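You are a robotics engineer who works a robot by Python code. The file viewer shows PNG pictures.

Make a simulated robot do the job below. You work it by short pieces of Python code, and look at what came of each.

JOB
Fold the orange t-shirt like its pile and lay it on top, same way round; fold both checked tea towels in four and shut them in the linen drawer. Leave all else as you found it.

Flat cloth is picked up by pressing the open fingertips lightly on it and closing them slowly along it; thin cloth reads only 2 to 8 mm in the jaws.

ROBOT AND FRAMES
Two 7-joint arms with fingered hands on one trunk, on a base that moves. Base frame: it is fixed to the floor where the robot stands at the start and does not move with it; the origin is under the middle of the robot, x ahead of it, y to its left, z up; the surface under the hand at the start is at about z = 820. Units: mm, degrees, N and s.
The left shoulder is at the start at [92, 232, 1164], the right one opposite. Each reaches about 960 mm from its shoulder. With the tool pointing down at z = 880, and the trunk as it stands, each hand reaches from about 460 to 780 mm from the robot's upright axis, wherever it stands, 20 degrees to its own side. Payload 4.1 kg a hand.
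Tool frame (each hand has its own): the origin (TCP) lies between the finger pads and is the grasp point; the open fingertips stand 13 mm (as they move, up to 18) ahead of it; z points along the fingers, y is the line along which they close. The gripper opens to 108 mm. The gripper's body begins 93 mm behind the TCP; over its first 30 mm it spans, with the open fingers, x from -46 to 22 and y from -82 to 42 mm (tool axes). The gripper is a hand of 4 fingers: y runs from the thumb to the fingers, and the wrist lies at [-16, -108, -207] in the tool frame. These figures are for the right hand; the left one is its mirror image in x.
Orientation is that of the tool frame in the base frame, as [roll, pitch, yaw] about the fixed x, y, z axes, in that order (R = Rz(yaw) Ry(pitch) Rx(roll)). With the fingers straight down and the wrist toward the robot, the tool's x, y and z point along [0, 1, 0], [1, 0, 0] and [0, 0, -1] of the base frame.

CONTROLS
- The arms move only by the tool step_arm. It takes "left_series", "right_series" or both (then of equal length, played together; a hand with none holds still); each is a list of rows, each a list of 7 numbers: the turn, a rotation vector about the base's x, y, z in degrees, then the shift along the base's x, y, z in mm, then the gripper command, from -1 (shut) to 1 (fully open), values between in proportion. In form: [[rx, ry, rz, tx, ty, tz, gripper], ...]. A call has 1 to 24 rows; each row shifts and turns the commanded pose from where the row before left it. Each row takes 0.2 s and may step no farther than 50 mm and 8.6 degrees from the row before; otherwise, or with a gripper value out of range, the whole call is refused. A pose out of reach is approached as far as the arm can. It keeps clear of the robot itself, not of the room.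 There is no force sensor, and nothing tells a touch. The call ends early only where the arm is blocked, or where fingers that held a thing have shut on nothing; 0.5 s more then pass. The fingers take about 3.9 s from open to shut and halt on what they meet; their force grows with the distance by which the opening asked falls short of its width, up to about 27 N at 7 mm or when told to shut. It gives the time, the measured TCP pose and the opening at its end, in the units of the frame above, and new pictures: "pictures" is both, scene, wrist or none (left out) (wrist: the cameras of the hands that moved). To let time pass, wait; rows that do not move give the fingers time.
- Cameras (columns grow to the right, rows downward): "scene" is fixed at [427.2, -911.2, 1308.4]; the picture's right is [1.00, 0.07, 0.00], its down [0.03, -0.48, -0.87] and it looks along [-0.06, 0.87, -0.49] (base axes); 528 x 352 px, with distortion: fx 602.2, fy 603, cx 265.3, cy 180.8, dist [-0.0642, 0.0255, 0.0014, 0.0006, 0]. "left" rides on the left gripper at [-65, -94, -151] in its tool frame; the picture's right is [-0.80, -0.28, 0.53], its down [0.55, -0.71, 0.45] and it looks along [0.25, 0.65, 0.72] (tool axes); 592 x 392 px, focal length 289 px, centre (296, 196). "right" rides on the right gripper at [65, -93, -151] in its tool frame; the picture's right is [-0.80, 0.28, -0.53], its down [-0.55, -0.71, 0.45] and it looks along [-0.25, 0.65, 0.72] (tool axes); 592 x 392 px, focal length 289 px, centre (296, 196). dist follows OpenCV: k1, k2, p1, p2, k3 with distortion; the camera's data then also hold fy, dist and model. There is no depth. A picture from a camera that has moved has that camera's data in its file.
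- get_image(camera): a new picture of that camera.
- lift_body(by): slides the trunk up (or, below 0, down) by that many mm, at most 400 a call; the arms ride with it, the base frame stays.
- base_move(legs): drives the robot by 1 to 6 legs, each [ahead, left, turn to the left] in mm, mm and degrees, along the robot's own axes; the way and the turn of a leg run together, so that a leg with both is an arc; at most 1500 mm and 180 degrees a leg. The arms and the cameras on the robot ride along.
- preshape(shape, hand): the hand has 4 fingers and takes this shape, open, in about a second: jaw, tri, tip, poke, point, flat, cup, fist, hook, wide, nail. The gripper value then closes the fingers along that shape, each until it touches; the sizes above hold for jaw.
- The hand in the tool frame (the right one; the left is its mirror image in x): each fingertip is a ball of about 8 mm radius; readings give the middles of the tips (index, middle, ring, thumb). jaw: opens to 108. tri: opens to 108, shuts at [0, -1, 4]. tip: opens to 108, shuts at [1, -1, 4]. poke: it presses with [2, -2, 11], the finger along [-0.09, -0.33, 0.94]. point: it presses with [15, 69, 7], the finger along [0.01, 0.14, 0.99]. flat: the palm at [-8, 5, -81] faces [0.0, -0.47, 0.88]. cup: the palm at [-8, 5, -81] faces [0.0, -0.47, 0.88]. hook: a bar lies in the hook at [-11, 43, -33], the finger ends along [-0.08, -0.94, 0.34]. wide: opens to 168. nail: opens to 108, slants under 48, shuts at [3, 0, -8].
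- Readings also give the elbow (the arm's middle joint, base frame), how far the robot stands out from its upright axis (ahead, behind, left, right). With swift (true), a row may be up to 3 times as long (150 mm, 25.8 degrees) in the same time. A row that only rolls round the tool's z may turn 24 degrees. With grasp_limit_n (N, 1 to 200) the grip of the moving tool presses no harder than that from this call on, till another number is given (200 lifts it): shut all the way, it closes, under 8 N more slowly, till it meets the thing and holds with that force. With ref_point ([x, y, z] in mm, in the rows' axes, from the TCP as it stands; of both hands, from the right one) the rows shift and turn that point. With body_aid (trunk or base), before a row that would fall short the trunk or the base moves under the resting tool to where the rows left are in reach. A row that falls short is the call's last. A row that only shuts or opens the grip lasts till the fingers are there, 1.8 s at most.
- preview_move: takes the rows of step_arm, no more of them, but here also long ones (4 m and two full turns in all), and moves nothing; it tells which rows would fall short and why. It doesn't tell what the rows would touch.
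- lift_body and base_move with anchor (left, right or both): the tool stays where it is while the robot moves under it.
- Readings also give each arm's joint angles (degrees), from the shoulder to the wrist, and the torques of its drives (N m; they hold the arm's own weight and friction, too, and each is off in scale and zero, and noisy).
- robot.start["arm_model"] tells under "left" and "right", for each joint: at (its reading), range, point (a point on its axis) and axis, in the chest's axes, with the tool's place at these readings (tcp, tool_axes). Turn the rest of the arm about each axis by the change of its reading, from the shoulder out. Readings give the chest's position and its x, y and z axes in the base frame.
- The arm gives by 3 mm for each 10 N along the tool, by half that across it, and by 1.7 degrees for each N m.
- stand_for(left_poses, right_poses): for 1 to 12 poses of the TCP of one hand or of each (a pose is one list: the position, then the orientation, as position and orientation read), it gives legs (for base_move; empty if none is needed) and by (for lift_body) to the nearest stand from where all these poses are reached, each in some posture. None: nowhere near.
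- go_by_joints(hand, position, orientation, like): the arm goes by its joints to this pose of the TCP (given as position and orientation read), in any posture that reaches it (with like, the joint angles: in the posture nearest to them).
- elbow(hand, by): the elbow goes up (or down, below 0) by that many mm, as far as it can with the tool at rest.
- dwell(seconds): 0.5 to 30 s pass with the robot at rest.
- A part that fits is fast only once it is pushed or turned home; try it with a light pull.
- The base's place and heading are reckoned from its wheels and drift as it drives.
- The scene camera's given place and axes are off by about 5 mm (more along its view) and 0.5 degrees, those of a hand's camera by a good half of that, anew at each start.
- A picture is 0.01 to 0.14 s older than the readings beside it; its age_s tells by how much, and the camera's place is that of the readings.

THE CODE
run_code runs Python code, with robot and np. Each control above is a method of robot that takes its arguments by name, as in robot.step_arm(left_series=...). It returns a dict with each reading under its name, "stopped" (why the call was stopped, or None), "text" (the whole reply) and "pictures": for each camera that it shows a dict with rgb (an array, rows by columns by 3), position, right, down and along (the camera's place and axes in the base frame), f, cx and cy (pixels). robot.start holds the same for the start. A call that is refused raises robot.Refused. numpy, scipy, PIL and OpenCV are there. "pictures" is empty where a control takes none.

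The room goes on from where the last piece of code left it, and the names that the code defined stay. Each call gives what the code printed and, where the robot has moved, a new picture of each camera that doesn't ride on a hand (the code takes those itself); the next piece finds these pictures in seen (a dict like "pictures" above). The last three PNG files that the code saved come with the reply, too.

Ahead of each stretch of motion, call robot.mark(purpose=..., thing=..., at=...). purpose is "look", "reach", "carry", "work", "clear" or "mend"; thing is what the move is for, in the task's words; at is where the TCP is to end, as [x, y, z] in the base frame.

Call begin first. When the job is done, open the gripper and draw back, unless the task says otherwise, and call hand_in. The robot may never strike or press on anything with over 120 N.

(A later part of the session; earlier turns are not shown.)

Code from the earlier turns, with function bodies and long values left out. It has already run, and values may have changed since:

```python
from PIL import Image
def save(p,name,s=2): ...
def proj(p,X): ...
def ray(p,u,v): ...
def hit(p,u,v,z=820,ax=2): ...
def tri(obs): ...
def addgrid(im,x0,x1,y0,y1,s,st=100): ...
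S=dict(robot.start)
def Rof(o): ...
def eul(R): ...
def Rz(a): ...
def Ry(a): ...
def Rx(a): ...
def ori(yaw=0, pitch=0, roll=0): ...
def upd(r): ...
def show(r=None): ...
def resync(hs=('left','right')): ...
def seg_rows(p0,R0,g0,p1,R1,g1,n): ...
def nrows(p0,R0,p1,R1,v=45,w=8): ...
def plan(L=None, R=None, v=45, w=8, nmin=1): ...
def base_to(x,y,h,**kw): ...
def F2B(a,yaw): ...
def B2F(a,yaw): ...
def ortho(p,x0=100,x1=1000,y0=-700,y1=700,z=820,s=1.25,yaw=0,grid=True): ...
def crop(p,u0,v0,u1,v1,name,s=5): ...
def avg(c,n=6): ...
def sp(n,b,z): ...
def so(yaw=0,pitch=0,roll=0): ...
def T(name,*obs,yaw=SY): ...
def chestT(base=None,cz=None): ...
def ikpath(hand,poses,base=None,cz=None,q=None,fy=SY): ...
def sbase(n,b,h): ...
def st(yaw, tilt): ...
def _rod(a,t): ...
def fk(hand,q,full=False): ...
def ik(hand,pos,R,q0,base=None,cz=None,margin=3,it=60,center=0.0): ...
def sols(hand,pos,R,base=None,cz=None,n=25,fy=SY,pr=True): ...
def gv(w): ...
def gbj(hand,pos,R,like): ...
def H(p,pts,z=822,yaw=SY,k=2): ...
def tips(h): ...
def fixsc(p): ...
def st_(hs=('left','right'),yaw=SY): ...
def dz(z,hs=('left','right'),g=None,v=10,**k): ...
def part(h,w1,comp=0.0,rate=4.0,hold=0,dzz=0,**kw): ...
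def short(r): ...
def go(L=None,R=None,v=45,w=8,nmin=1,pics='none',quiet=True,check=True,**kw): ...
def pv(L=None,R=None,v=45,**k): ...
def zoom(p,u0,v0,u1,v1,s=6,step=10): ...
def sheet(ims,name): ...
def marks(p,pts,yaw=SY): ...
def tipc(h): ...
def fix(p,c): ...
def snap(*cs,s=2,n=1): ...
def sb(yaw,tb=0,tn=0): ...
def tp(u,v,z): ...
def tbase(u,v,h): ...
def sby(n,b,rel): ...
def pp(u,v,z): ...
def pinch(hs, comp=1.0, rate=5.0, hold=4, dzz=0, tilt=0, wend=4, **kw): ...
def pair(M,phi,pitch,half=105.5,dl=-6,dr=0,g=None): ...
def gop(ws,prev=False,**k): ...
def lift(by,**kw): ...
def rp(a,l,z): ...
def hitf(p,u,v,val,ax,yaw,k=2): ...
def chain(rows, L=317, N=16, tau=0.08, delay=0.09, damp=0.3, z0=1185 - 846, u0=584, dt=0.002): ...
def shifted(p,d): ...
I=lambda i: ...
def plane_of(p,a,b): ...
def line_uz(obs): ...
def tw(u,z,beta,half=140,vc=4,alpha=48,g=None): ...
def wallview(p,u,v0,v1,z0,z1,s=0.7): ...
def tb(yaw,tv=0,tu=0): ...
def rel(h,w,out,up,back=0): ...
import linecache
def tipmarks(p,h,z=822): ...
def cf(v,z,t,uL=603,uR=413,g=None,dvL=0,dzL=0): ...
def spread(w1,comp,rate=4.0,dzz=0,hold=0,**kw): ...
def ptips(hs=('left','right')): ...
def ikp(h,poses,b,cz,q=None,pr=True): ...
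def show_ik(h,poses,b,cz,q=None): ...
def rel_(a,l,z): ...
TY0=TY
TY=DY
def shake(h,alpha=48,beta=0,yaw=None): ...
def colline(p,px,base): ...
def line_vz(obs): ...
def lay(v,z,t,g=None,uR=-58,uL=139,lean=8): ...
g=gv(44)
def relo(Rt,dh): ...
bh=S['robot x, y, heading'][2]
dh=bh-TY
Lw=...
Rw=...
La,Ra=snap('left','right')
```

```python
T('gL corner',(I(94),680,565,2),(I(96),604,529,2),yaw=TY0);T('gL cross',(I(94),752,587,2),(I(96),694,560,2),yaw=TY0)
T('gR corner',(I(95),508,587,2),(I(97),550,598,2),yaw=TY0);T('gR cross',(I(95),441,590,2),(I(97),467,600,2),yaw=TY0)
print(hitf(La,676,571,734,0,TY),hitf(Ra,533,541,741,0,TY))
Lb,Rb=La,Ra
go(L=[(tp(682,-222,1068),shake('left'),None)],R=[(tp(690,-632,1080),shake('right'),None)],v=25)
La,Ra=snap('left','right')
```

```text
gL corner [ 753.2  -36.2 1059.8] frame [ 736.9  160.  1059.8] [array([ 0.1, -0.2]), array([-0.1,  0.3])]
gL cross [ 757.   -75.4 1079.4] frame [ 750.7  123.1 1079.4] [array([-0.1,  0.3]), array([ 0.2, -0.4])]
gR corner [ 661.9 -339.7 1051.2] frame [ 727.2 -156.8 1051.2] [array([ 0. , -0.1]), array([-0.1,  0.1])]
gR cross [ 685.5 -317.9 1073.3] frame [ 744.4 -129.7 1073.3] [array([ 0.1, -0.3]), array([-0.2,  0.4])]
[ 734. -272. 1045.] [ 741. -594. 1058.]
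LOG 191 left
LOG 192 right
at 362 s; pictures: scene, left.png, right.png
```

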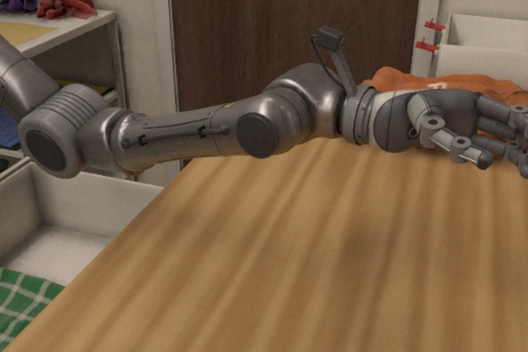

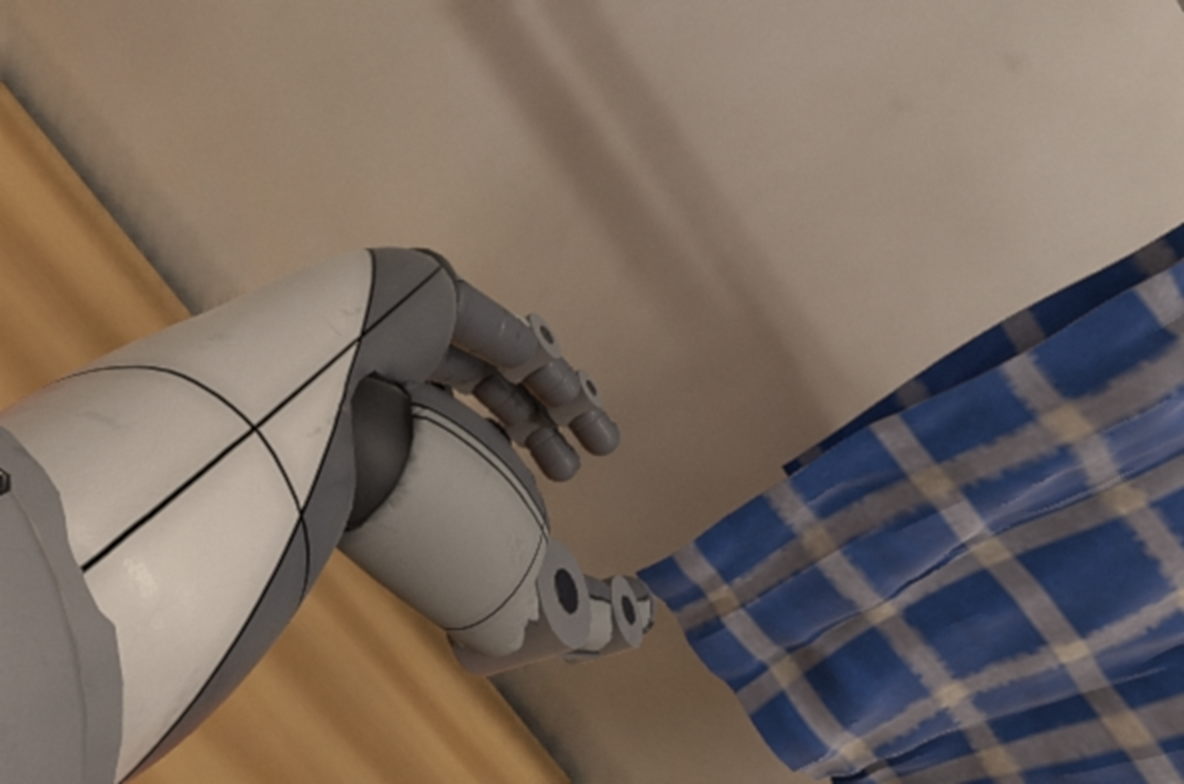

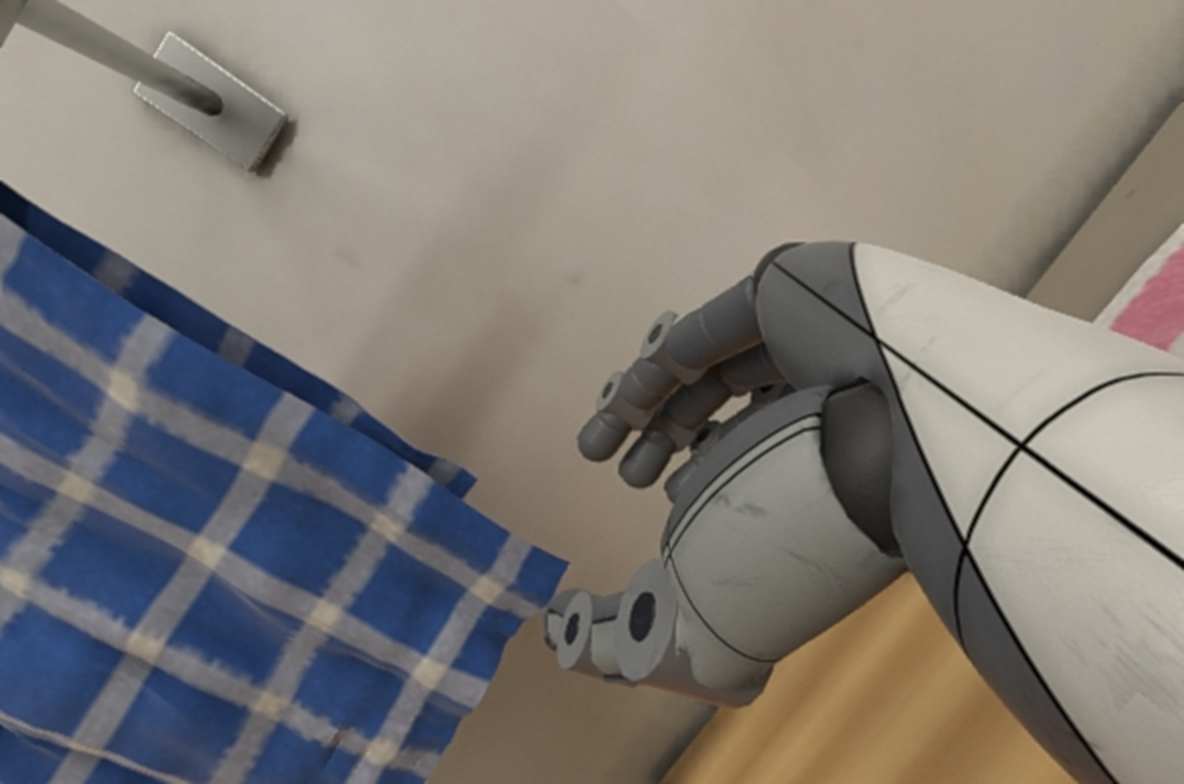

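```python
T('L cross',(Lb,749,592,2),(La,720,596,2),yaw=TY)
T('L edge up',(Lb,715,550,2),(La,682,549,2),yaw=TY)
T('L edge up2',(Lb,794,499,2),(La,775,486,2),yaw=TY)
T('L cross2',(Lb,797,648,2),(La,781,667,2),yaw=TY)
T('L back',(Lb,798,480,2),(La,782,466,2),yaw=TY)
T('R corner',(Rb,533,541,2),(Ra,569,564,2),yaw=TY)
T('R cross',(Rb,464,559,2),(Ra,487,588,2),yaw=TY)
T('R edge up',(Rb,493,519,2),(Ra,521,539,2),yaw=TY)
T('R cross2',(Rb,417,628,2),(Ra,429,674,2),yaw=TY)
T('R back',(Rb,458,470,2),(Ra,477,480,2),yaw=TY)
print(hitf(Lb,676,571,738,0,TY))
```

```text
L cross [ 631.5 -451.2 1073.3] frame [ 719.4 -291.3 1073.3] [array([-0.5, -1. ]), array([0.5, 1.2])]
L edge up [ 646.9 -433.7 1069.2] frame [ 730.2 -270.7 1069.2] [array([-0.1, -0.2]), array([0. , 0.3])]
L edge up2 [ 624.  -412.8 1117.1] frame [ 703.1 -255.8 1117.1] [array([ 0.1, -0.3]), array([-0.2,  0.4])]
L cross2 [ 627.5 -493.6 1074.7] frame [ 725.4 -333.4 1074.7] [array([0., 0.]), array([-0.1, -0. ])]
L back [ 666.8 -437.8 1120.4] frame [ 750.6 -270.  1120.4] [array([-0.1,  0.1]), array([ 0. , -0.1])]
R corner [ 588.5 -749.  1055.6] frame [ 747.1 -591.  1055.6] [array([-0.1,  0.1]), array([ 0. , -0.1])]
R cross [ 578.  -726.3 1083.8] frame [ 731.6 -571.3 1083.8] [array([-0.1,  0.1]), array([ 0. , -0.1])]
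R edge up [ 583.9 -748.7 1081.2] frame [ 742.6 -591.7 1081.2] [array([-0.2,  0.3]), array([ 0.2, -0.4])]
R cross2 [ 580.4 -686.5 1084.1] frame [ 724.6 -532.  1084.1] [array([-0.1,  0.1]), array([ 0.1, -0.1])]
R back [ 600.1 -758.5 1107.7] frame [ 760.6 -597.5 1107.7] [array([-0.2,  0.5]), array([ 0.2, -0.7])]
[ 738. -274. 1044.]
at 362 s; pictures: none, as the robot has not moved
```

```python
go(L=[(tp(709,-262,1065),None,None),(tp(735,-297,1065),None,None)],R=[(tp(714,-601,1077),None,None),(tp(740,-566,1077),None,None)],v=20)
a0,b0=snap('left','right')
go(L=[(None,None,-1)],R=[(None,None,-1)],nmin=2,grasp_limit_n=12); ptips()
a,b=snap('left','right'); sheet([zoom(a0,230,170,420,350,3),zoom(b0,190,170,380,350,3)],'z.png')
```

```text
LOG 193 left
LOG 194 right
left 0.0 [[739.3, -298.5, 1075.4], [740.1, -298.7, 1055.2], [734.8, -297.5, 1036.9], [729.2, -307.2, 1066.4]]
right 0.0 [[743.7, -563.7, 1084.5], [744.4, -563.9, 1067.0], [740.2, -567.0, 1049.3], [735.4, -557.0, 1078.5]]
LOG 195 left
LOG 196 right
at 368 s; pictures: scene, left.png, right.png, z.png
```

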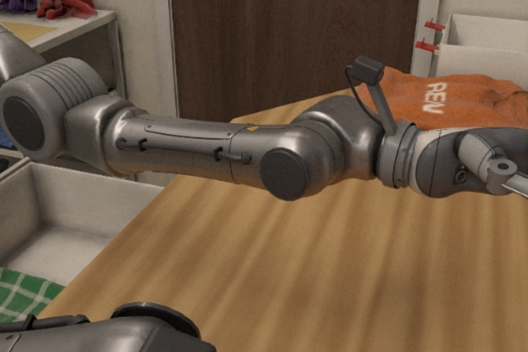

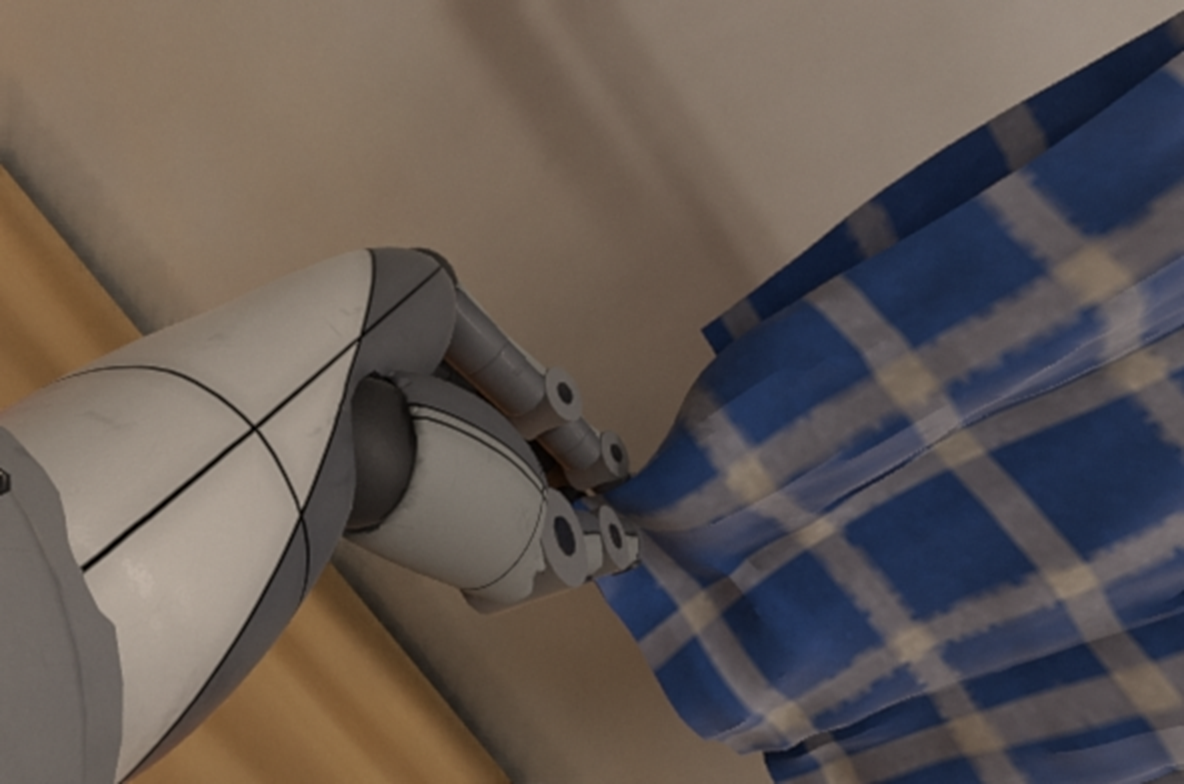

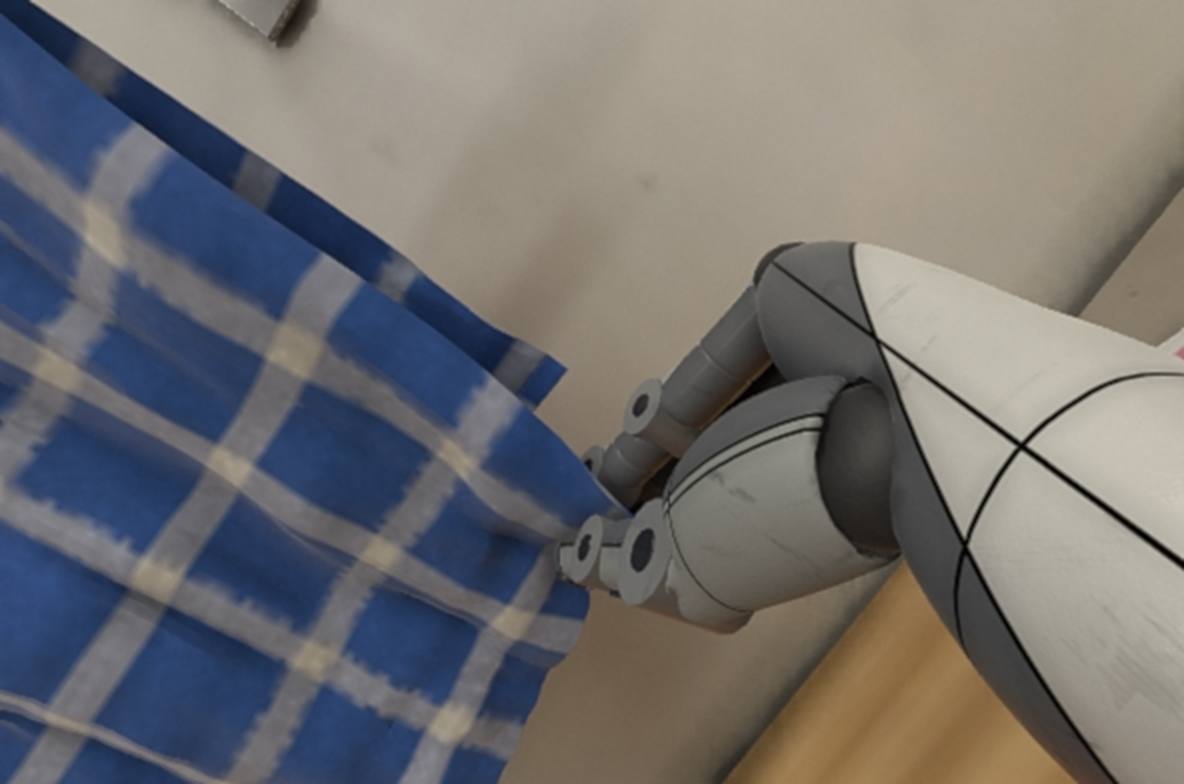

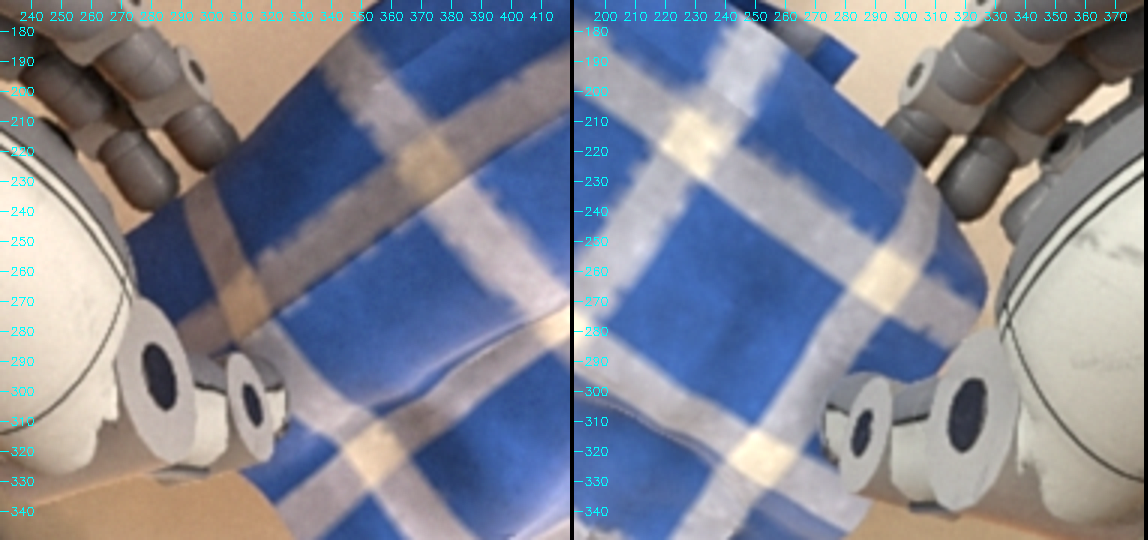

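```python
robot.mark(purpose='carry',thing='blue checked tea towel',at=[float(x) for x in tp(285,-340,1330)])
ws=[tw(712,1115,0,135,-430),tw(635,1200,0,136,-424),tw(520,1285,5,138,-412),tw(410,1318,12,140,-400),tw(372,1335,15,141,-396)]
gop(ws,v=30)
base_to(*tbase(-345,-345,TY))
print(B2F(S['left_position'],TY),B2F(S['right_position'],TY))
La,Ra,Sa=snap('left','right','scene')
```

```text
leg [-96.6  54.8  -0.3]
t 373.5 stopped: None base [-411.9, -256.6, -13.0] chest z 1212.0
  left [221.5, -259.6, 1334.4] [-132.3, 75.2, 166.2] w 0.0 q [56.5, 19.0, -6.7, 136.7, 14.9, -111.3, 119.7] elb [67.0, -61.0, 1047.0]
  right [155.3, -533.6, 1335.0] [-132.1, -75.1, -13.5] w 0.0 q [57.3, 14.3, -4.7, 136.3, 11.0, -113.5, 115.0] elb [-60.9, -615.0, 1044.0]
[ 275.98235383 -200.71908324 1334.4       ] [ 275.57549479 -482.60252452 1335.        ]
LOG 197 left
LOG 198 right
LOG 199 scene
at 374 s; pictures: scene, left.png, right.png, scene.png
```

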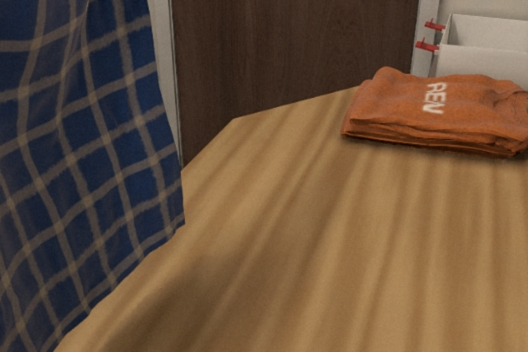

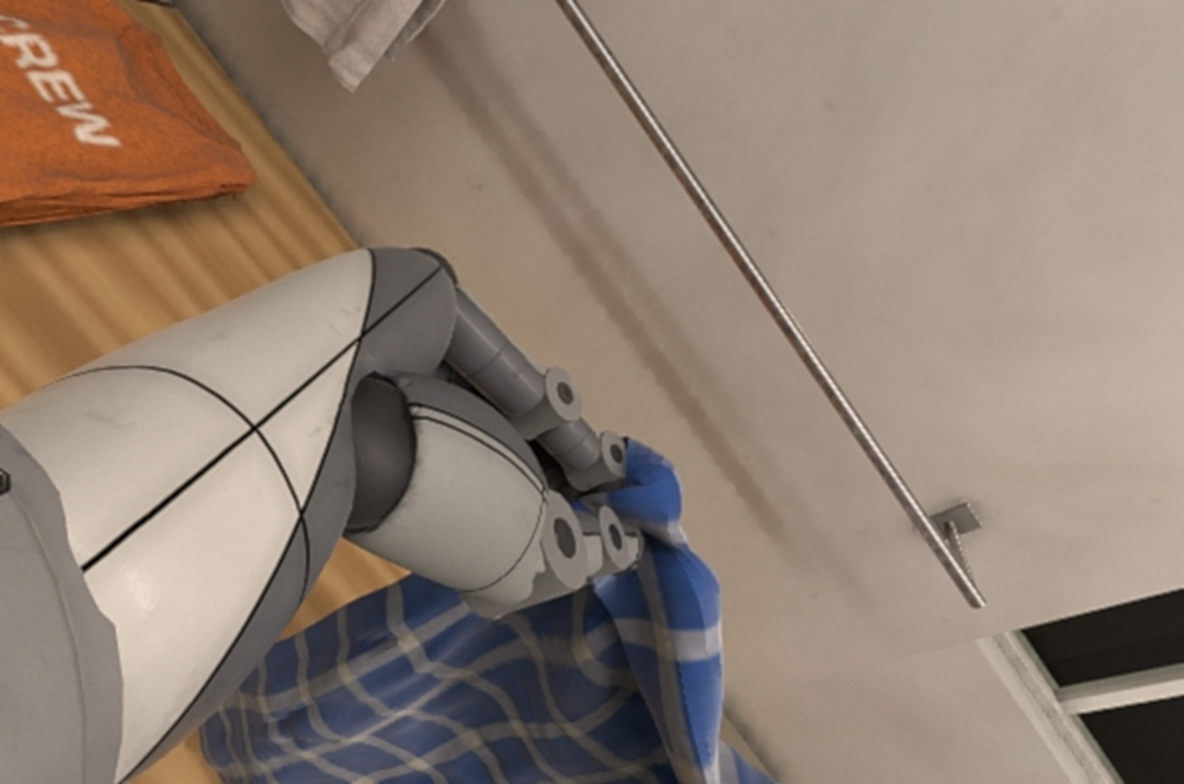

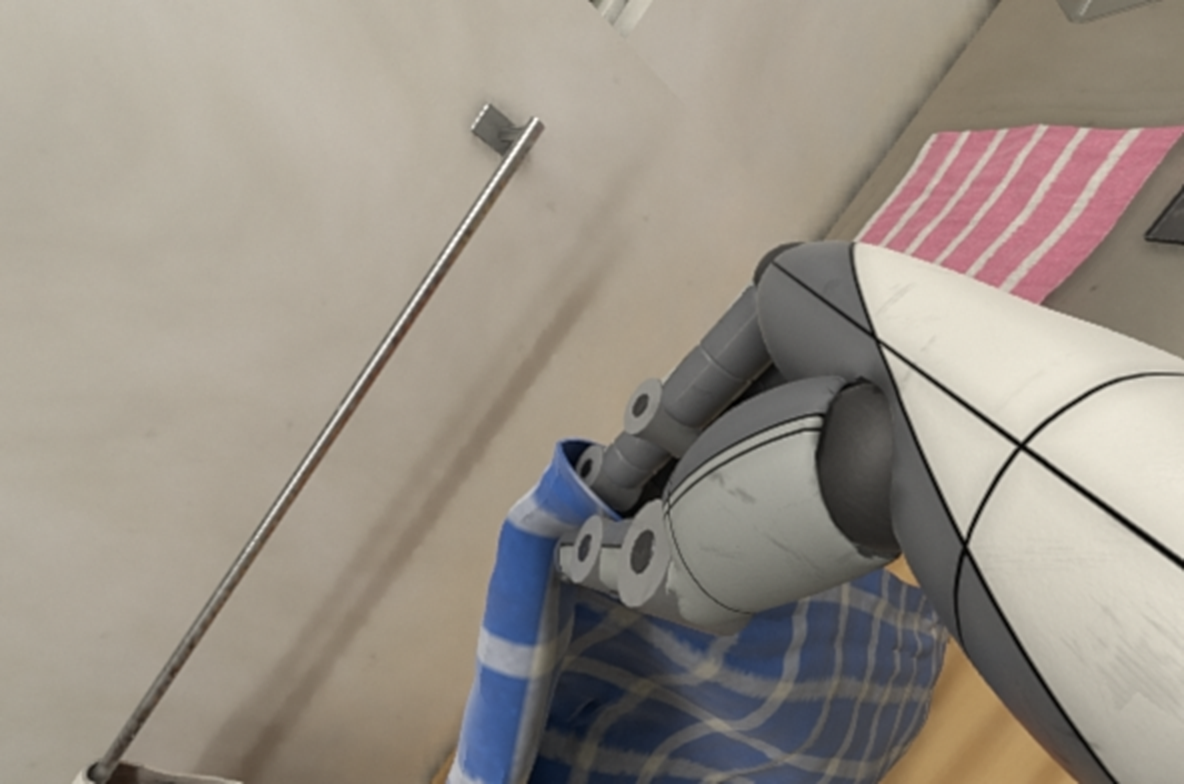

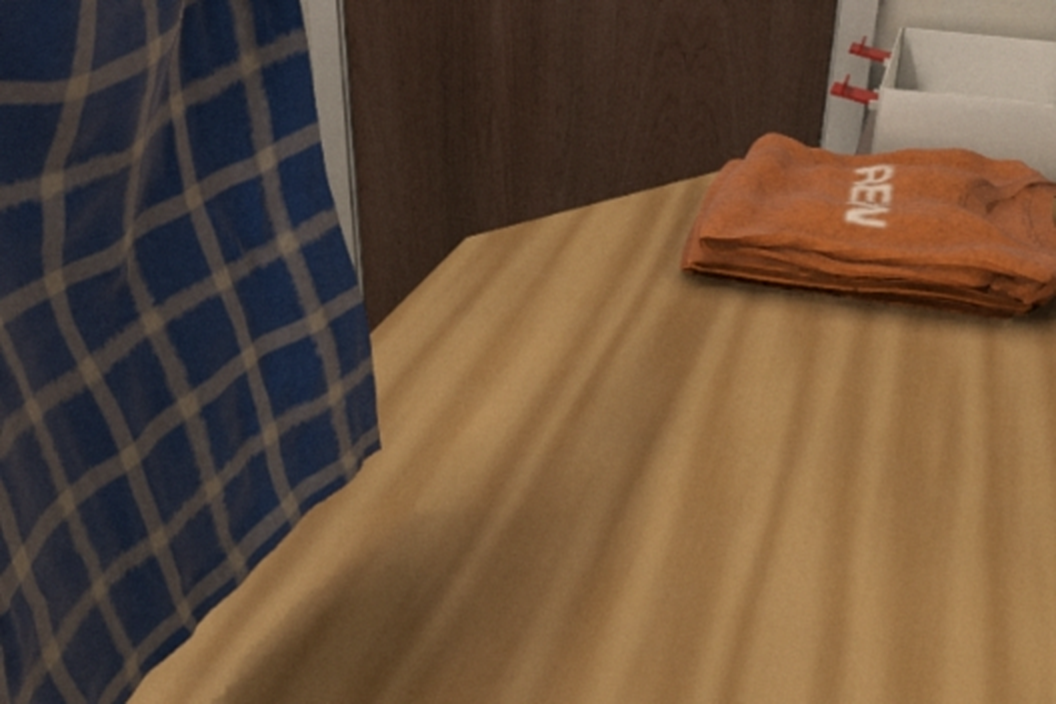

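```python
La,Ra,Sa=snap('left','right','scene')
sc=shifted(Sa,tp(-8,22,0))
print(hitf(sc,63,325,44,1,TY), H(sc,[(0,710),(330,372),(466,238)],z=820,yaw=TY)[0].round())
```

```text
LOG 200 left
LOG 201 right
LOG 202 scene
[(188, -400), (194, -4), (202, 286)]
[-111.   44.  792.] [ 188. -400.  820.]
at 377 s; pictures: left.png, right.png, scene.png
```

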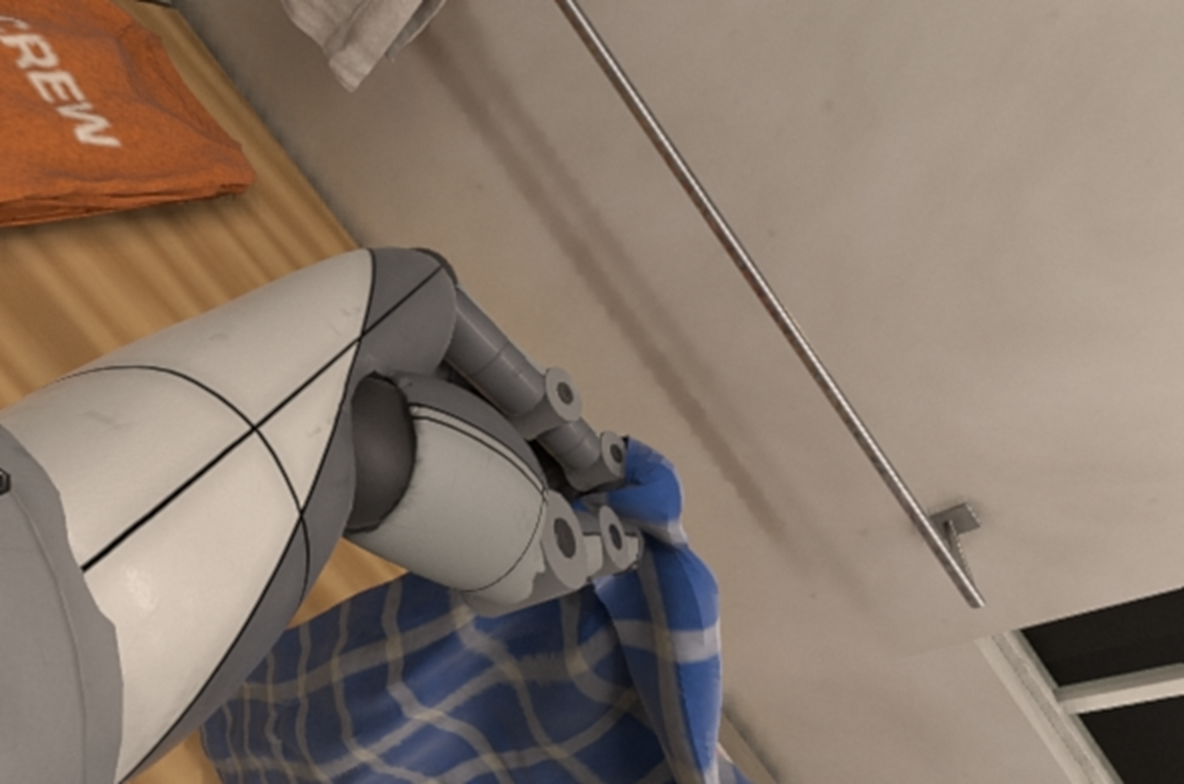

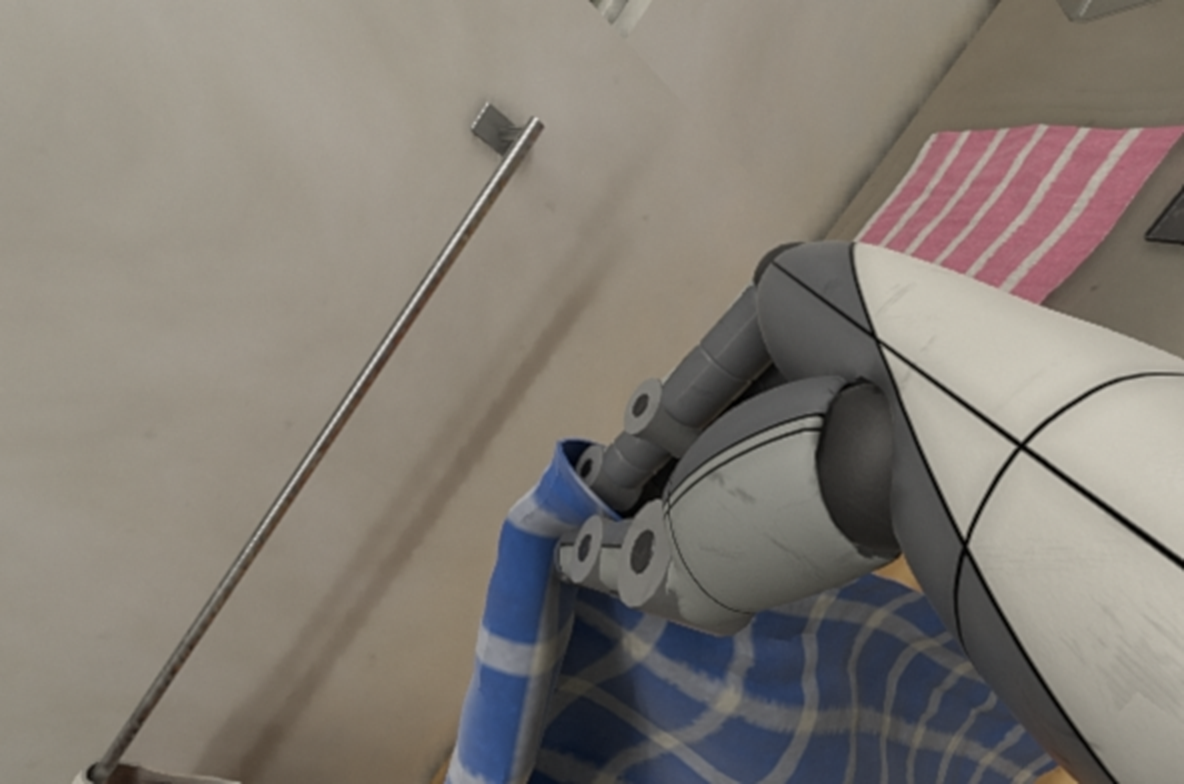

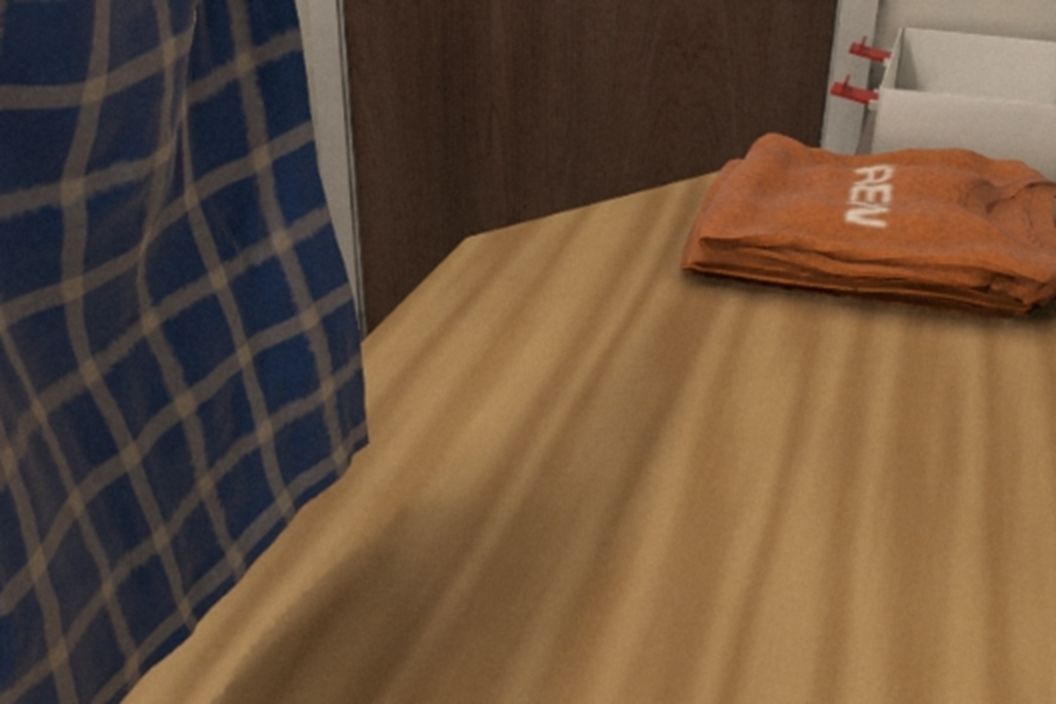

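```python
print([hitf(sc,369,443,v,1,TY).tolist() for v in (-160,-175,-190)])
robot.mark(purpose='work',thing='blue checked tea towel',at=[float(x) for x in tp(578,-341,1043)])
vc=-341
ws=[tw(278,1322,15,148,vc),tw(294,1298,17,150,vc),tw(346,1254,22,150,vc),tw(466,1144,34,150,vc),tw(578,1043,45,150,vc)]
gop(ws,v=[10,18,28,32,30])
La,Ra,Sa=snap('left','right','scene')
sc=shifted(Sa,tp(-8,22,0))
sheet([ortho(sc,230,680,-580,-100,822,0.8,TY),ortho(La,230,680,-580,-100,822,0.8,TY),ortho(Ra,230,680,-580,-100,822,0.8,TY)],'z.png')
```

```text
[[305.0, -160.0, 870.0], [313.0, -175.0, 881.0], [321.0, -190.0, 892.0]]
LOG 203 left
LOG 204 right
LOG 205 scene
at 383 s; pictures: scene, right.png, scene.png, z.png
```

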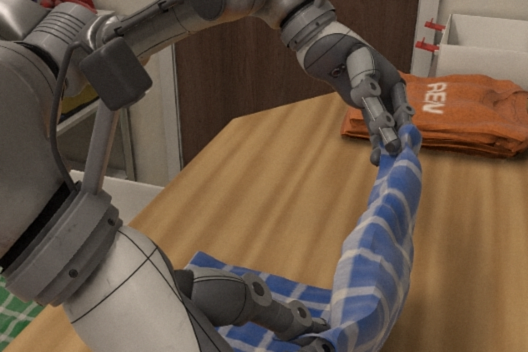

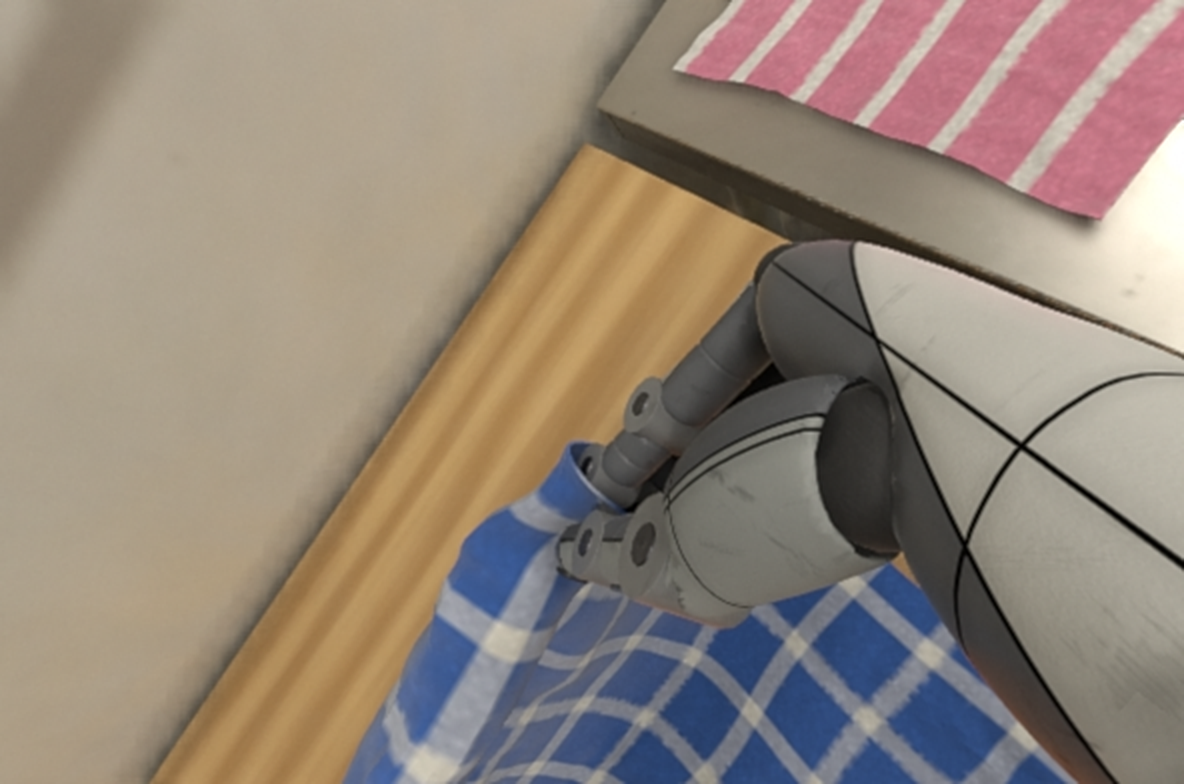

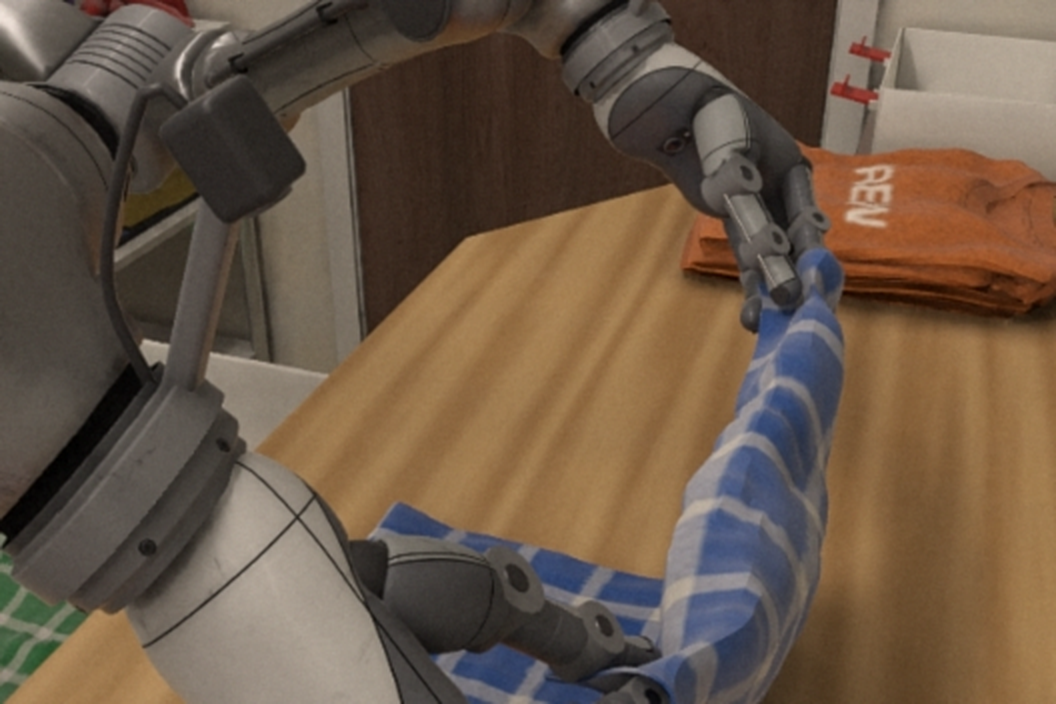

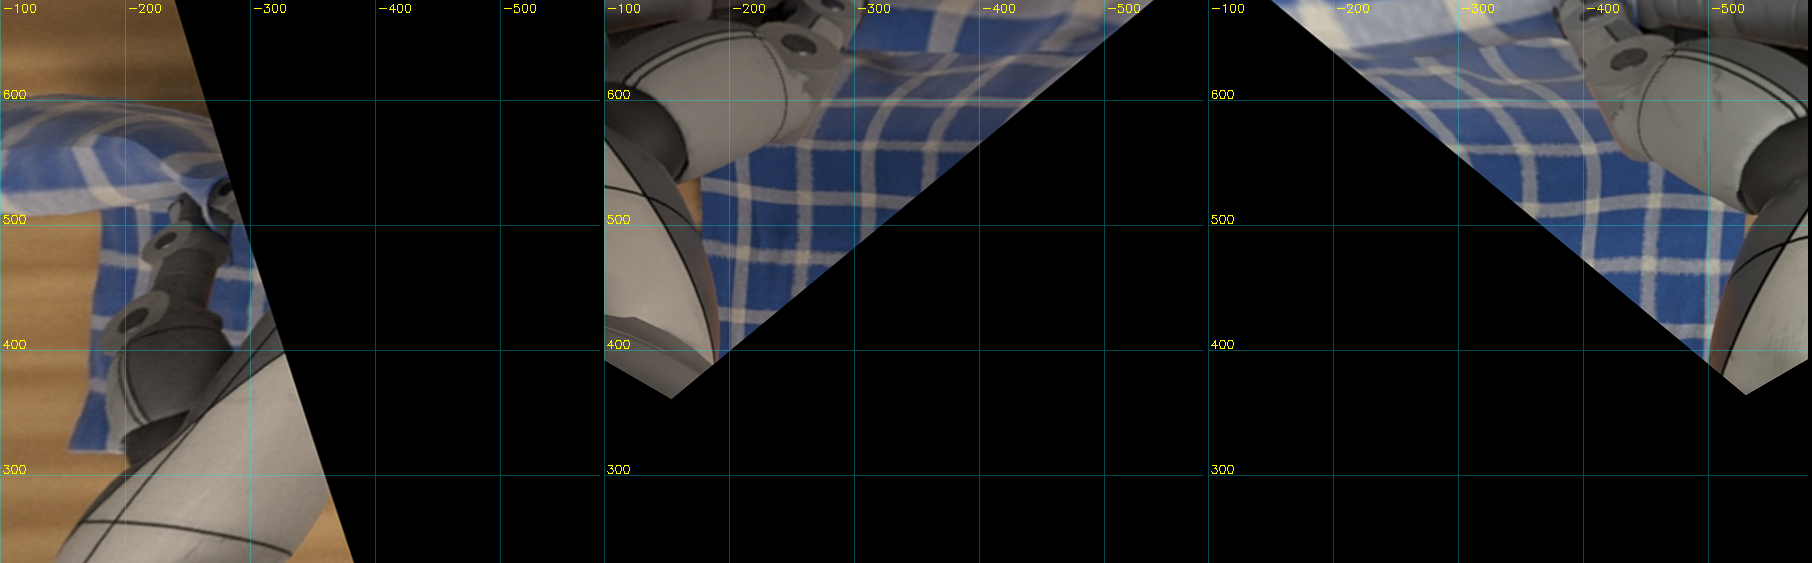

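```python
S4=fix(avg('scene',4),'scene')
Image.fromarray(zoom(S4,160,230,350,352,6)).save('z.png')
H(sc,[(398,503),(375,535),(452,535),(525,552),(603,570),(660,580)],z=822,yaw=TY);
```

```text
[(322, -156), (321, -194), (370, -178), (421, -180), (474, -183), (510, -181)]
at 383 s; pictures: z.png
```

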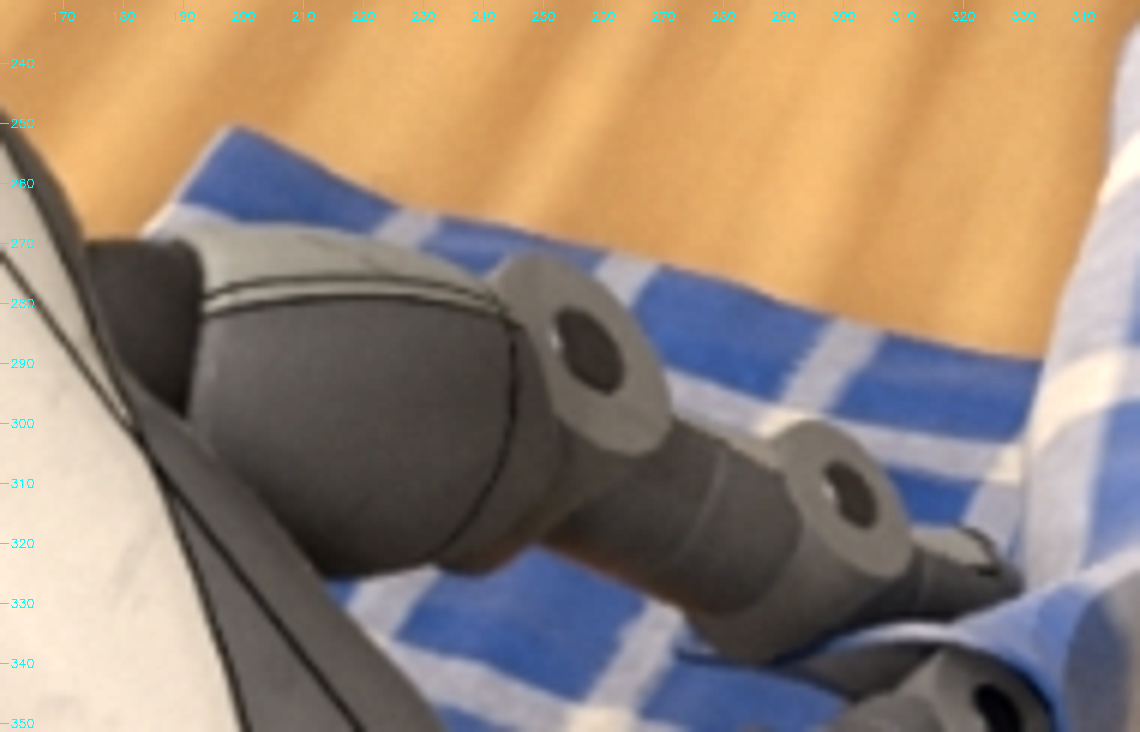

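```python
ws=[tw(577,1020,55,150,-344),tw(555,995,66,150,-348)]
gop(ws,v=[18,20])
La,Ra,Sa=snap('left','right','scene')
sc=shifted(Sa,tp(-8,22,0))
sheet([ortho(sc,230,680,-580,-100,822,0.8,TY),ortho(La,230,680,-580,-100,822,0.8,TY),ortho(Ra,230,680,-580,-100,822,0.8,TY)],'z.png')
```

```text
LOG 206 left
LOG 207 right
LOG 208 scene
at 385 s; pictures: scene, right.png, scene.png, z.png
```

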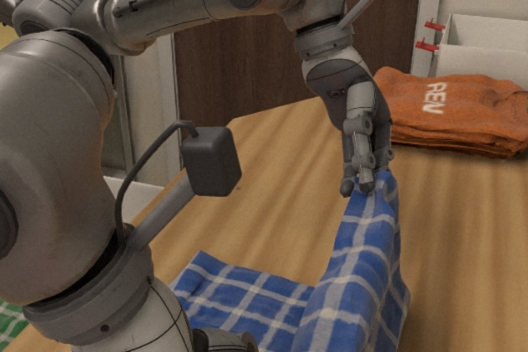

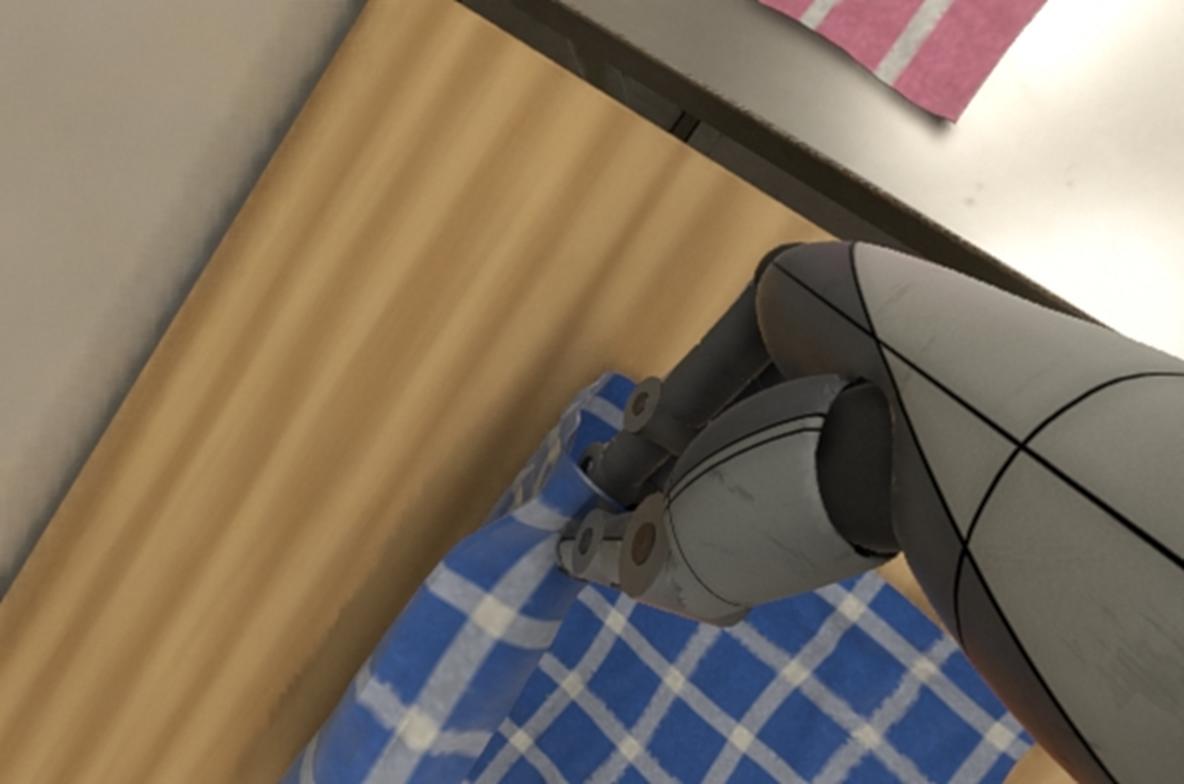

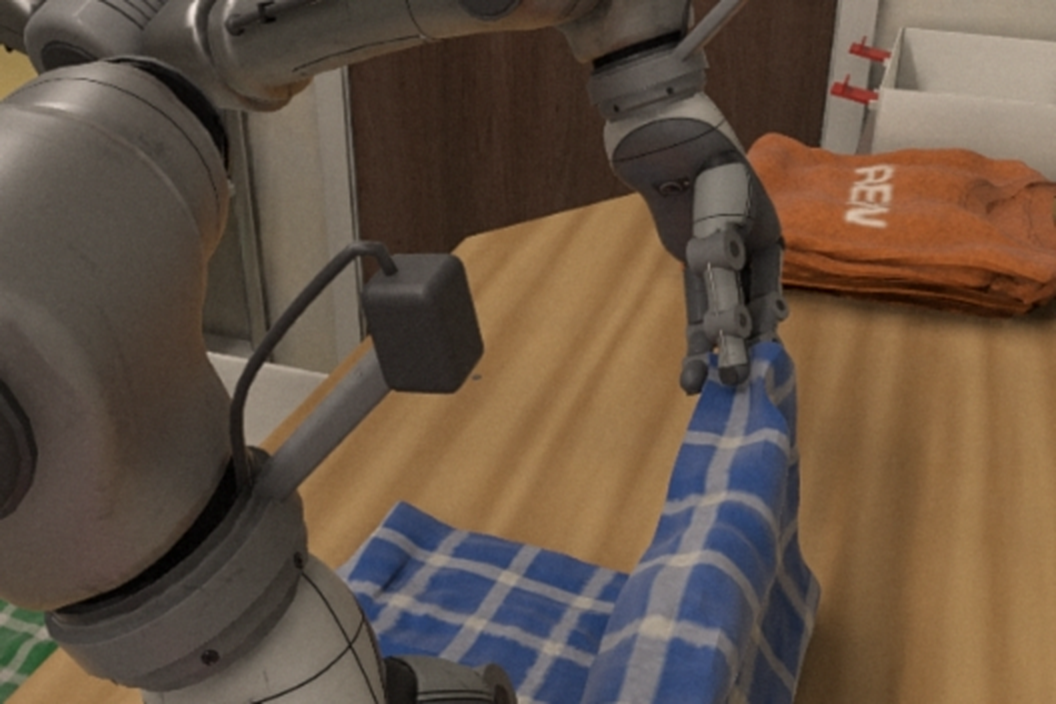

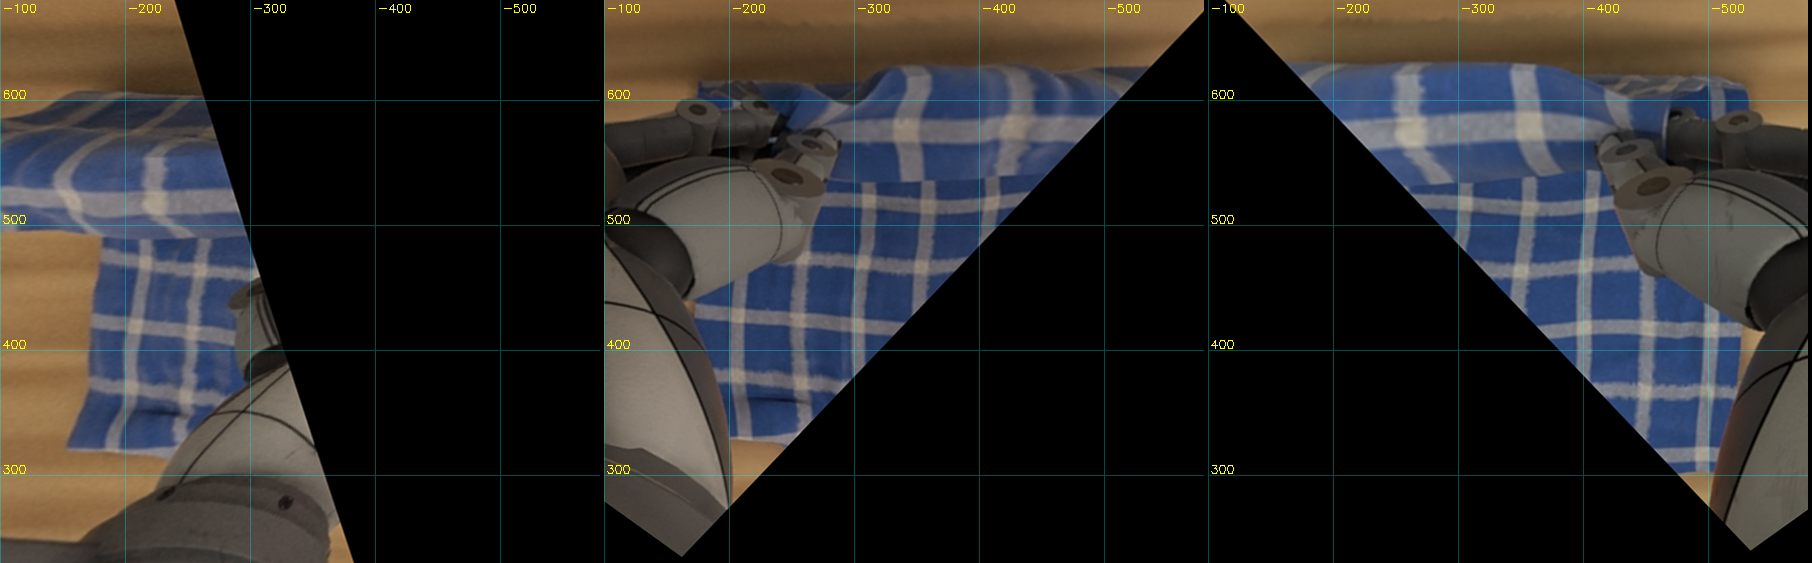

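```python
robot.mark(purpose='work',thing='blue checked tea towel',at=[float(x) for x in tp(345,-352,860)])
ws=[tw(480,940,70,150,-351),tw(410,895,76,150,-352),tw(362,868,82,150,-352)]
gop(ws+[tw(340,858,88,150,-352)],prev=True)
gop(ws,v=[26,24,14]); show()
La,Ra,Sa=snap('left','right','scene')
sheet([ortho(La,260,620,-560,-140,823,0.6,TY),ortho(Ra,260,620,-560,-140,823,0.6,TY)],'z.png')
```

```text
every row is in reach
t 389.0 stopped: None base [-411.8, -256.7, -13.0] chest z 1211.3
  left [303.9, -281.7, 868.4] [-132.0, 8.3, 166.5] w 0.0 q [39.5, 12.9, -12.1, 88.6, 31.5, -109.0, 118.4] elb [-8.0, -58.0, 944.0]
  right [233.6, -573.4, 867.8] [-132.0, -8.2, -13.5] w 0.0 q [38.6, 13.8, -10.0, 89.1, 31.3, -109.7, 116.7] elb [-145.0, -620.0, 941.0]
LOG 209 left
LOG 210 right
LOG 211 scene
at 389 s; pictures: scene, right.png, scene.png, z.png
```

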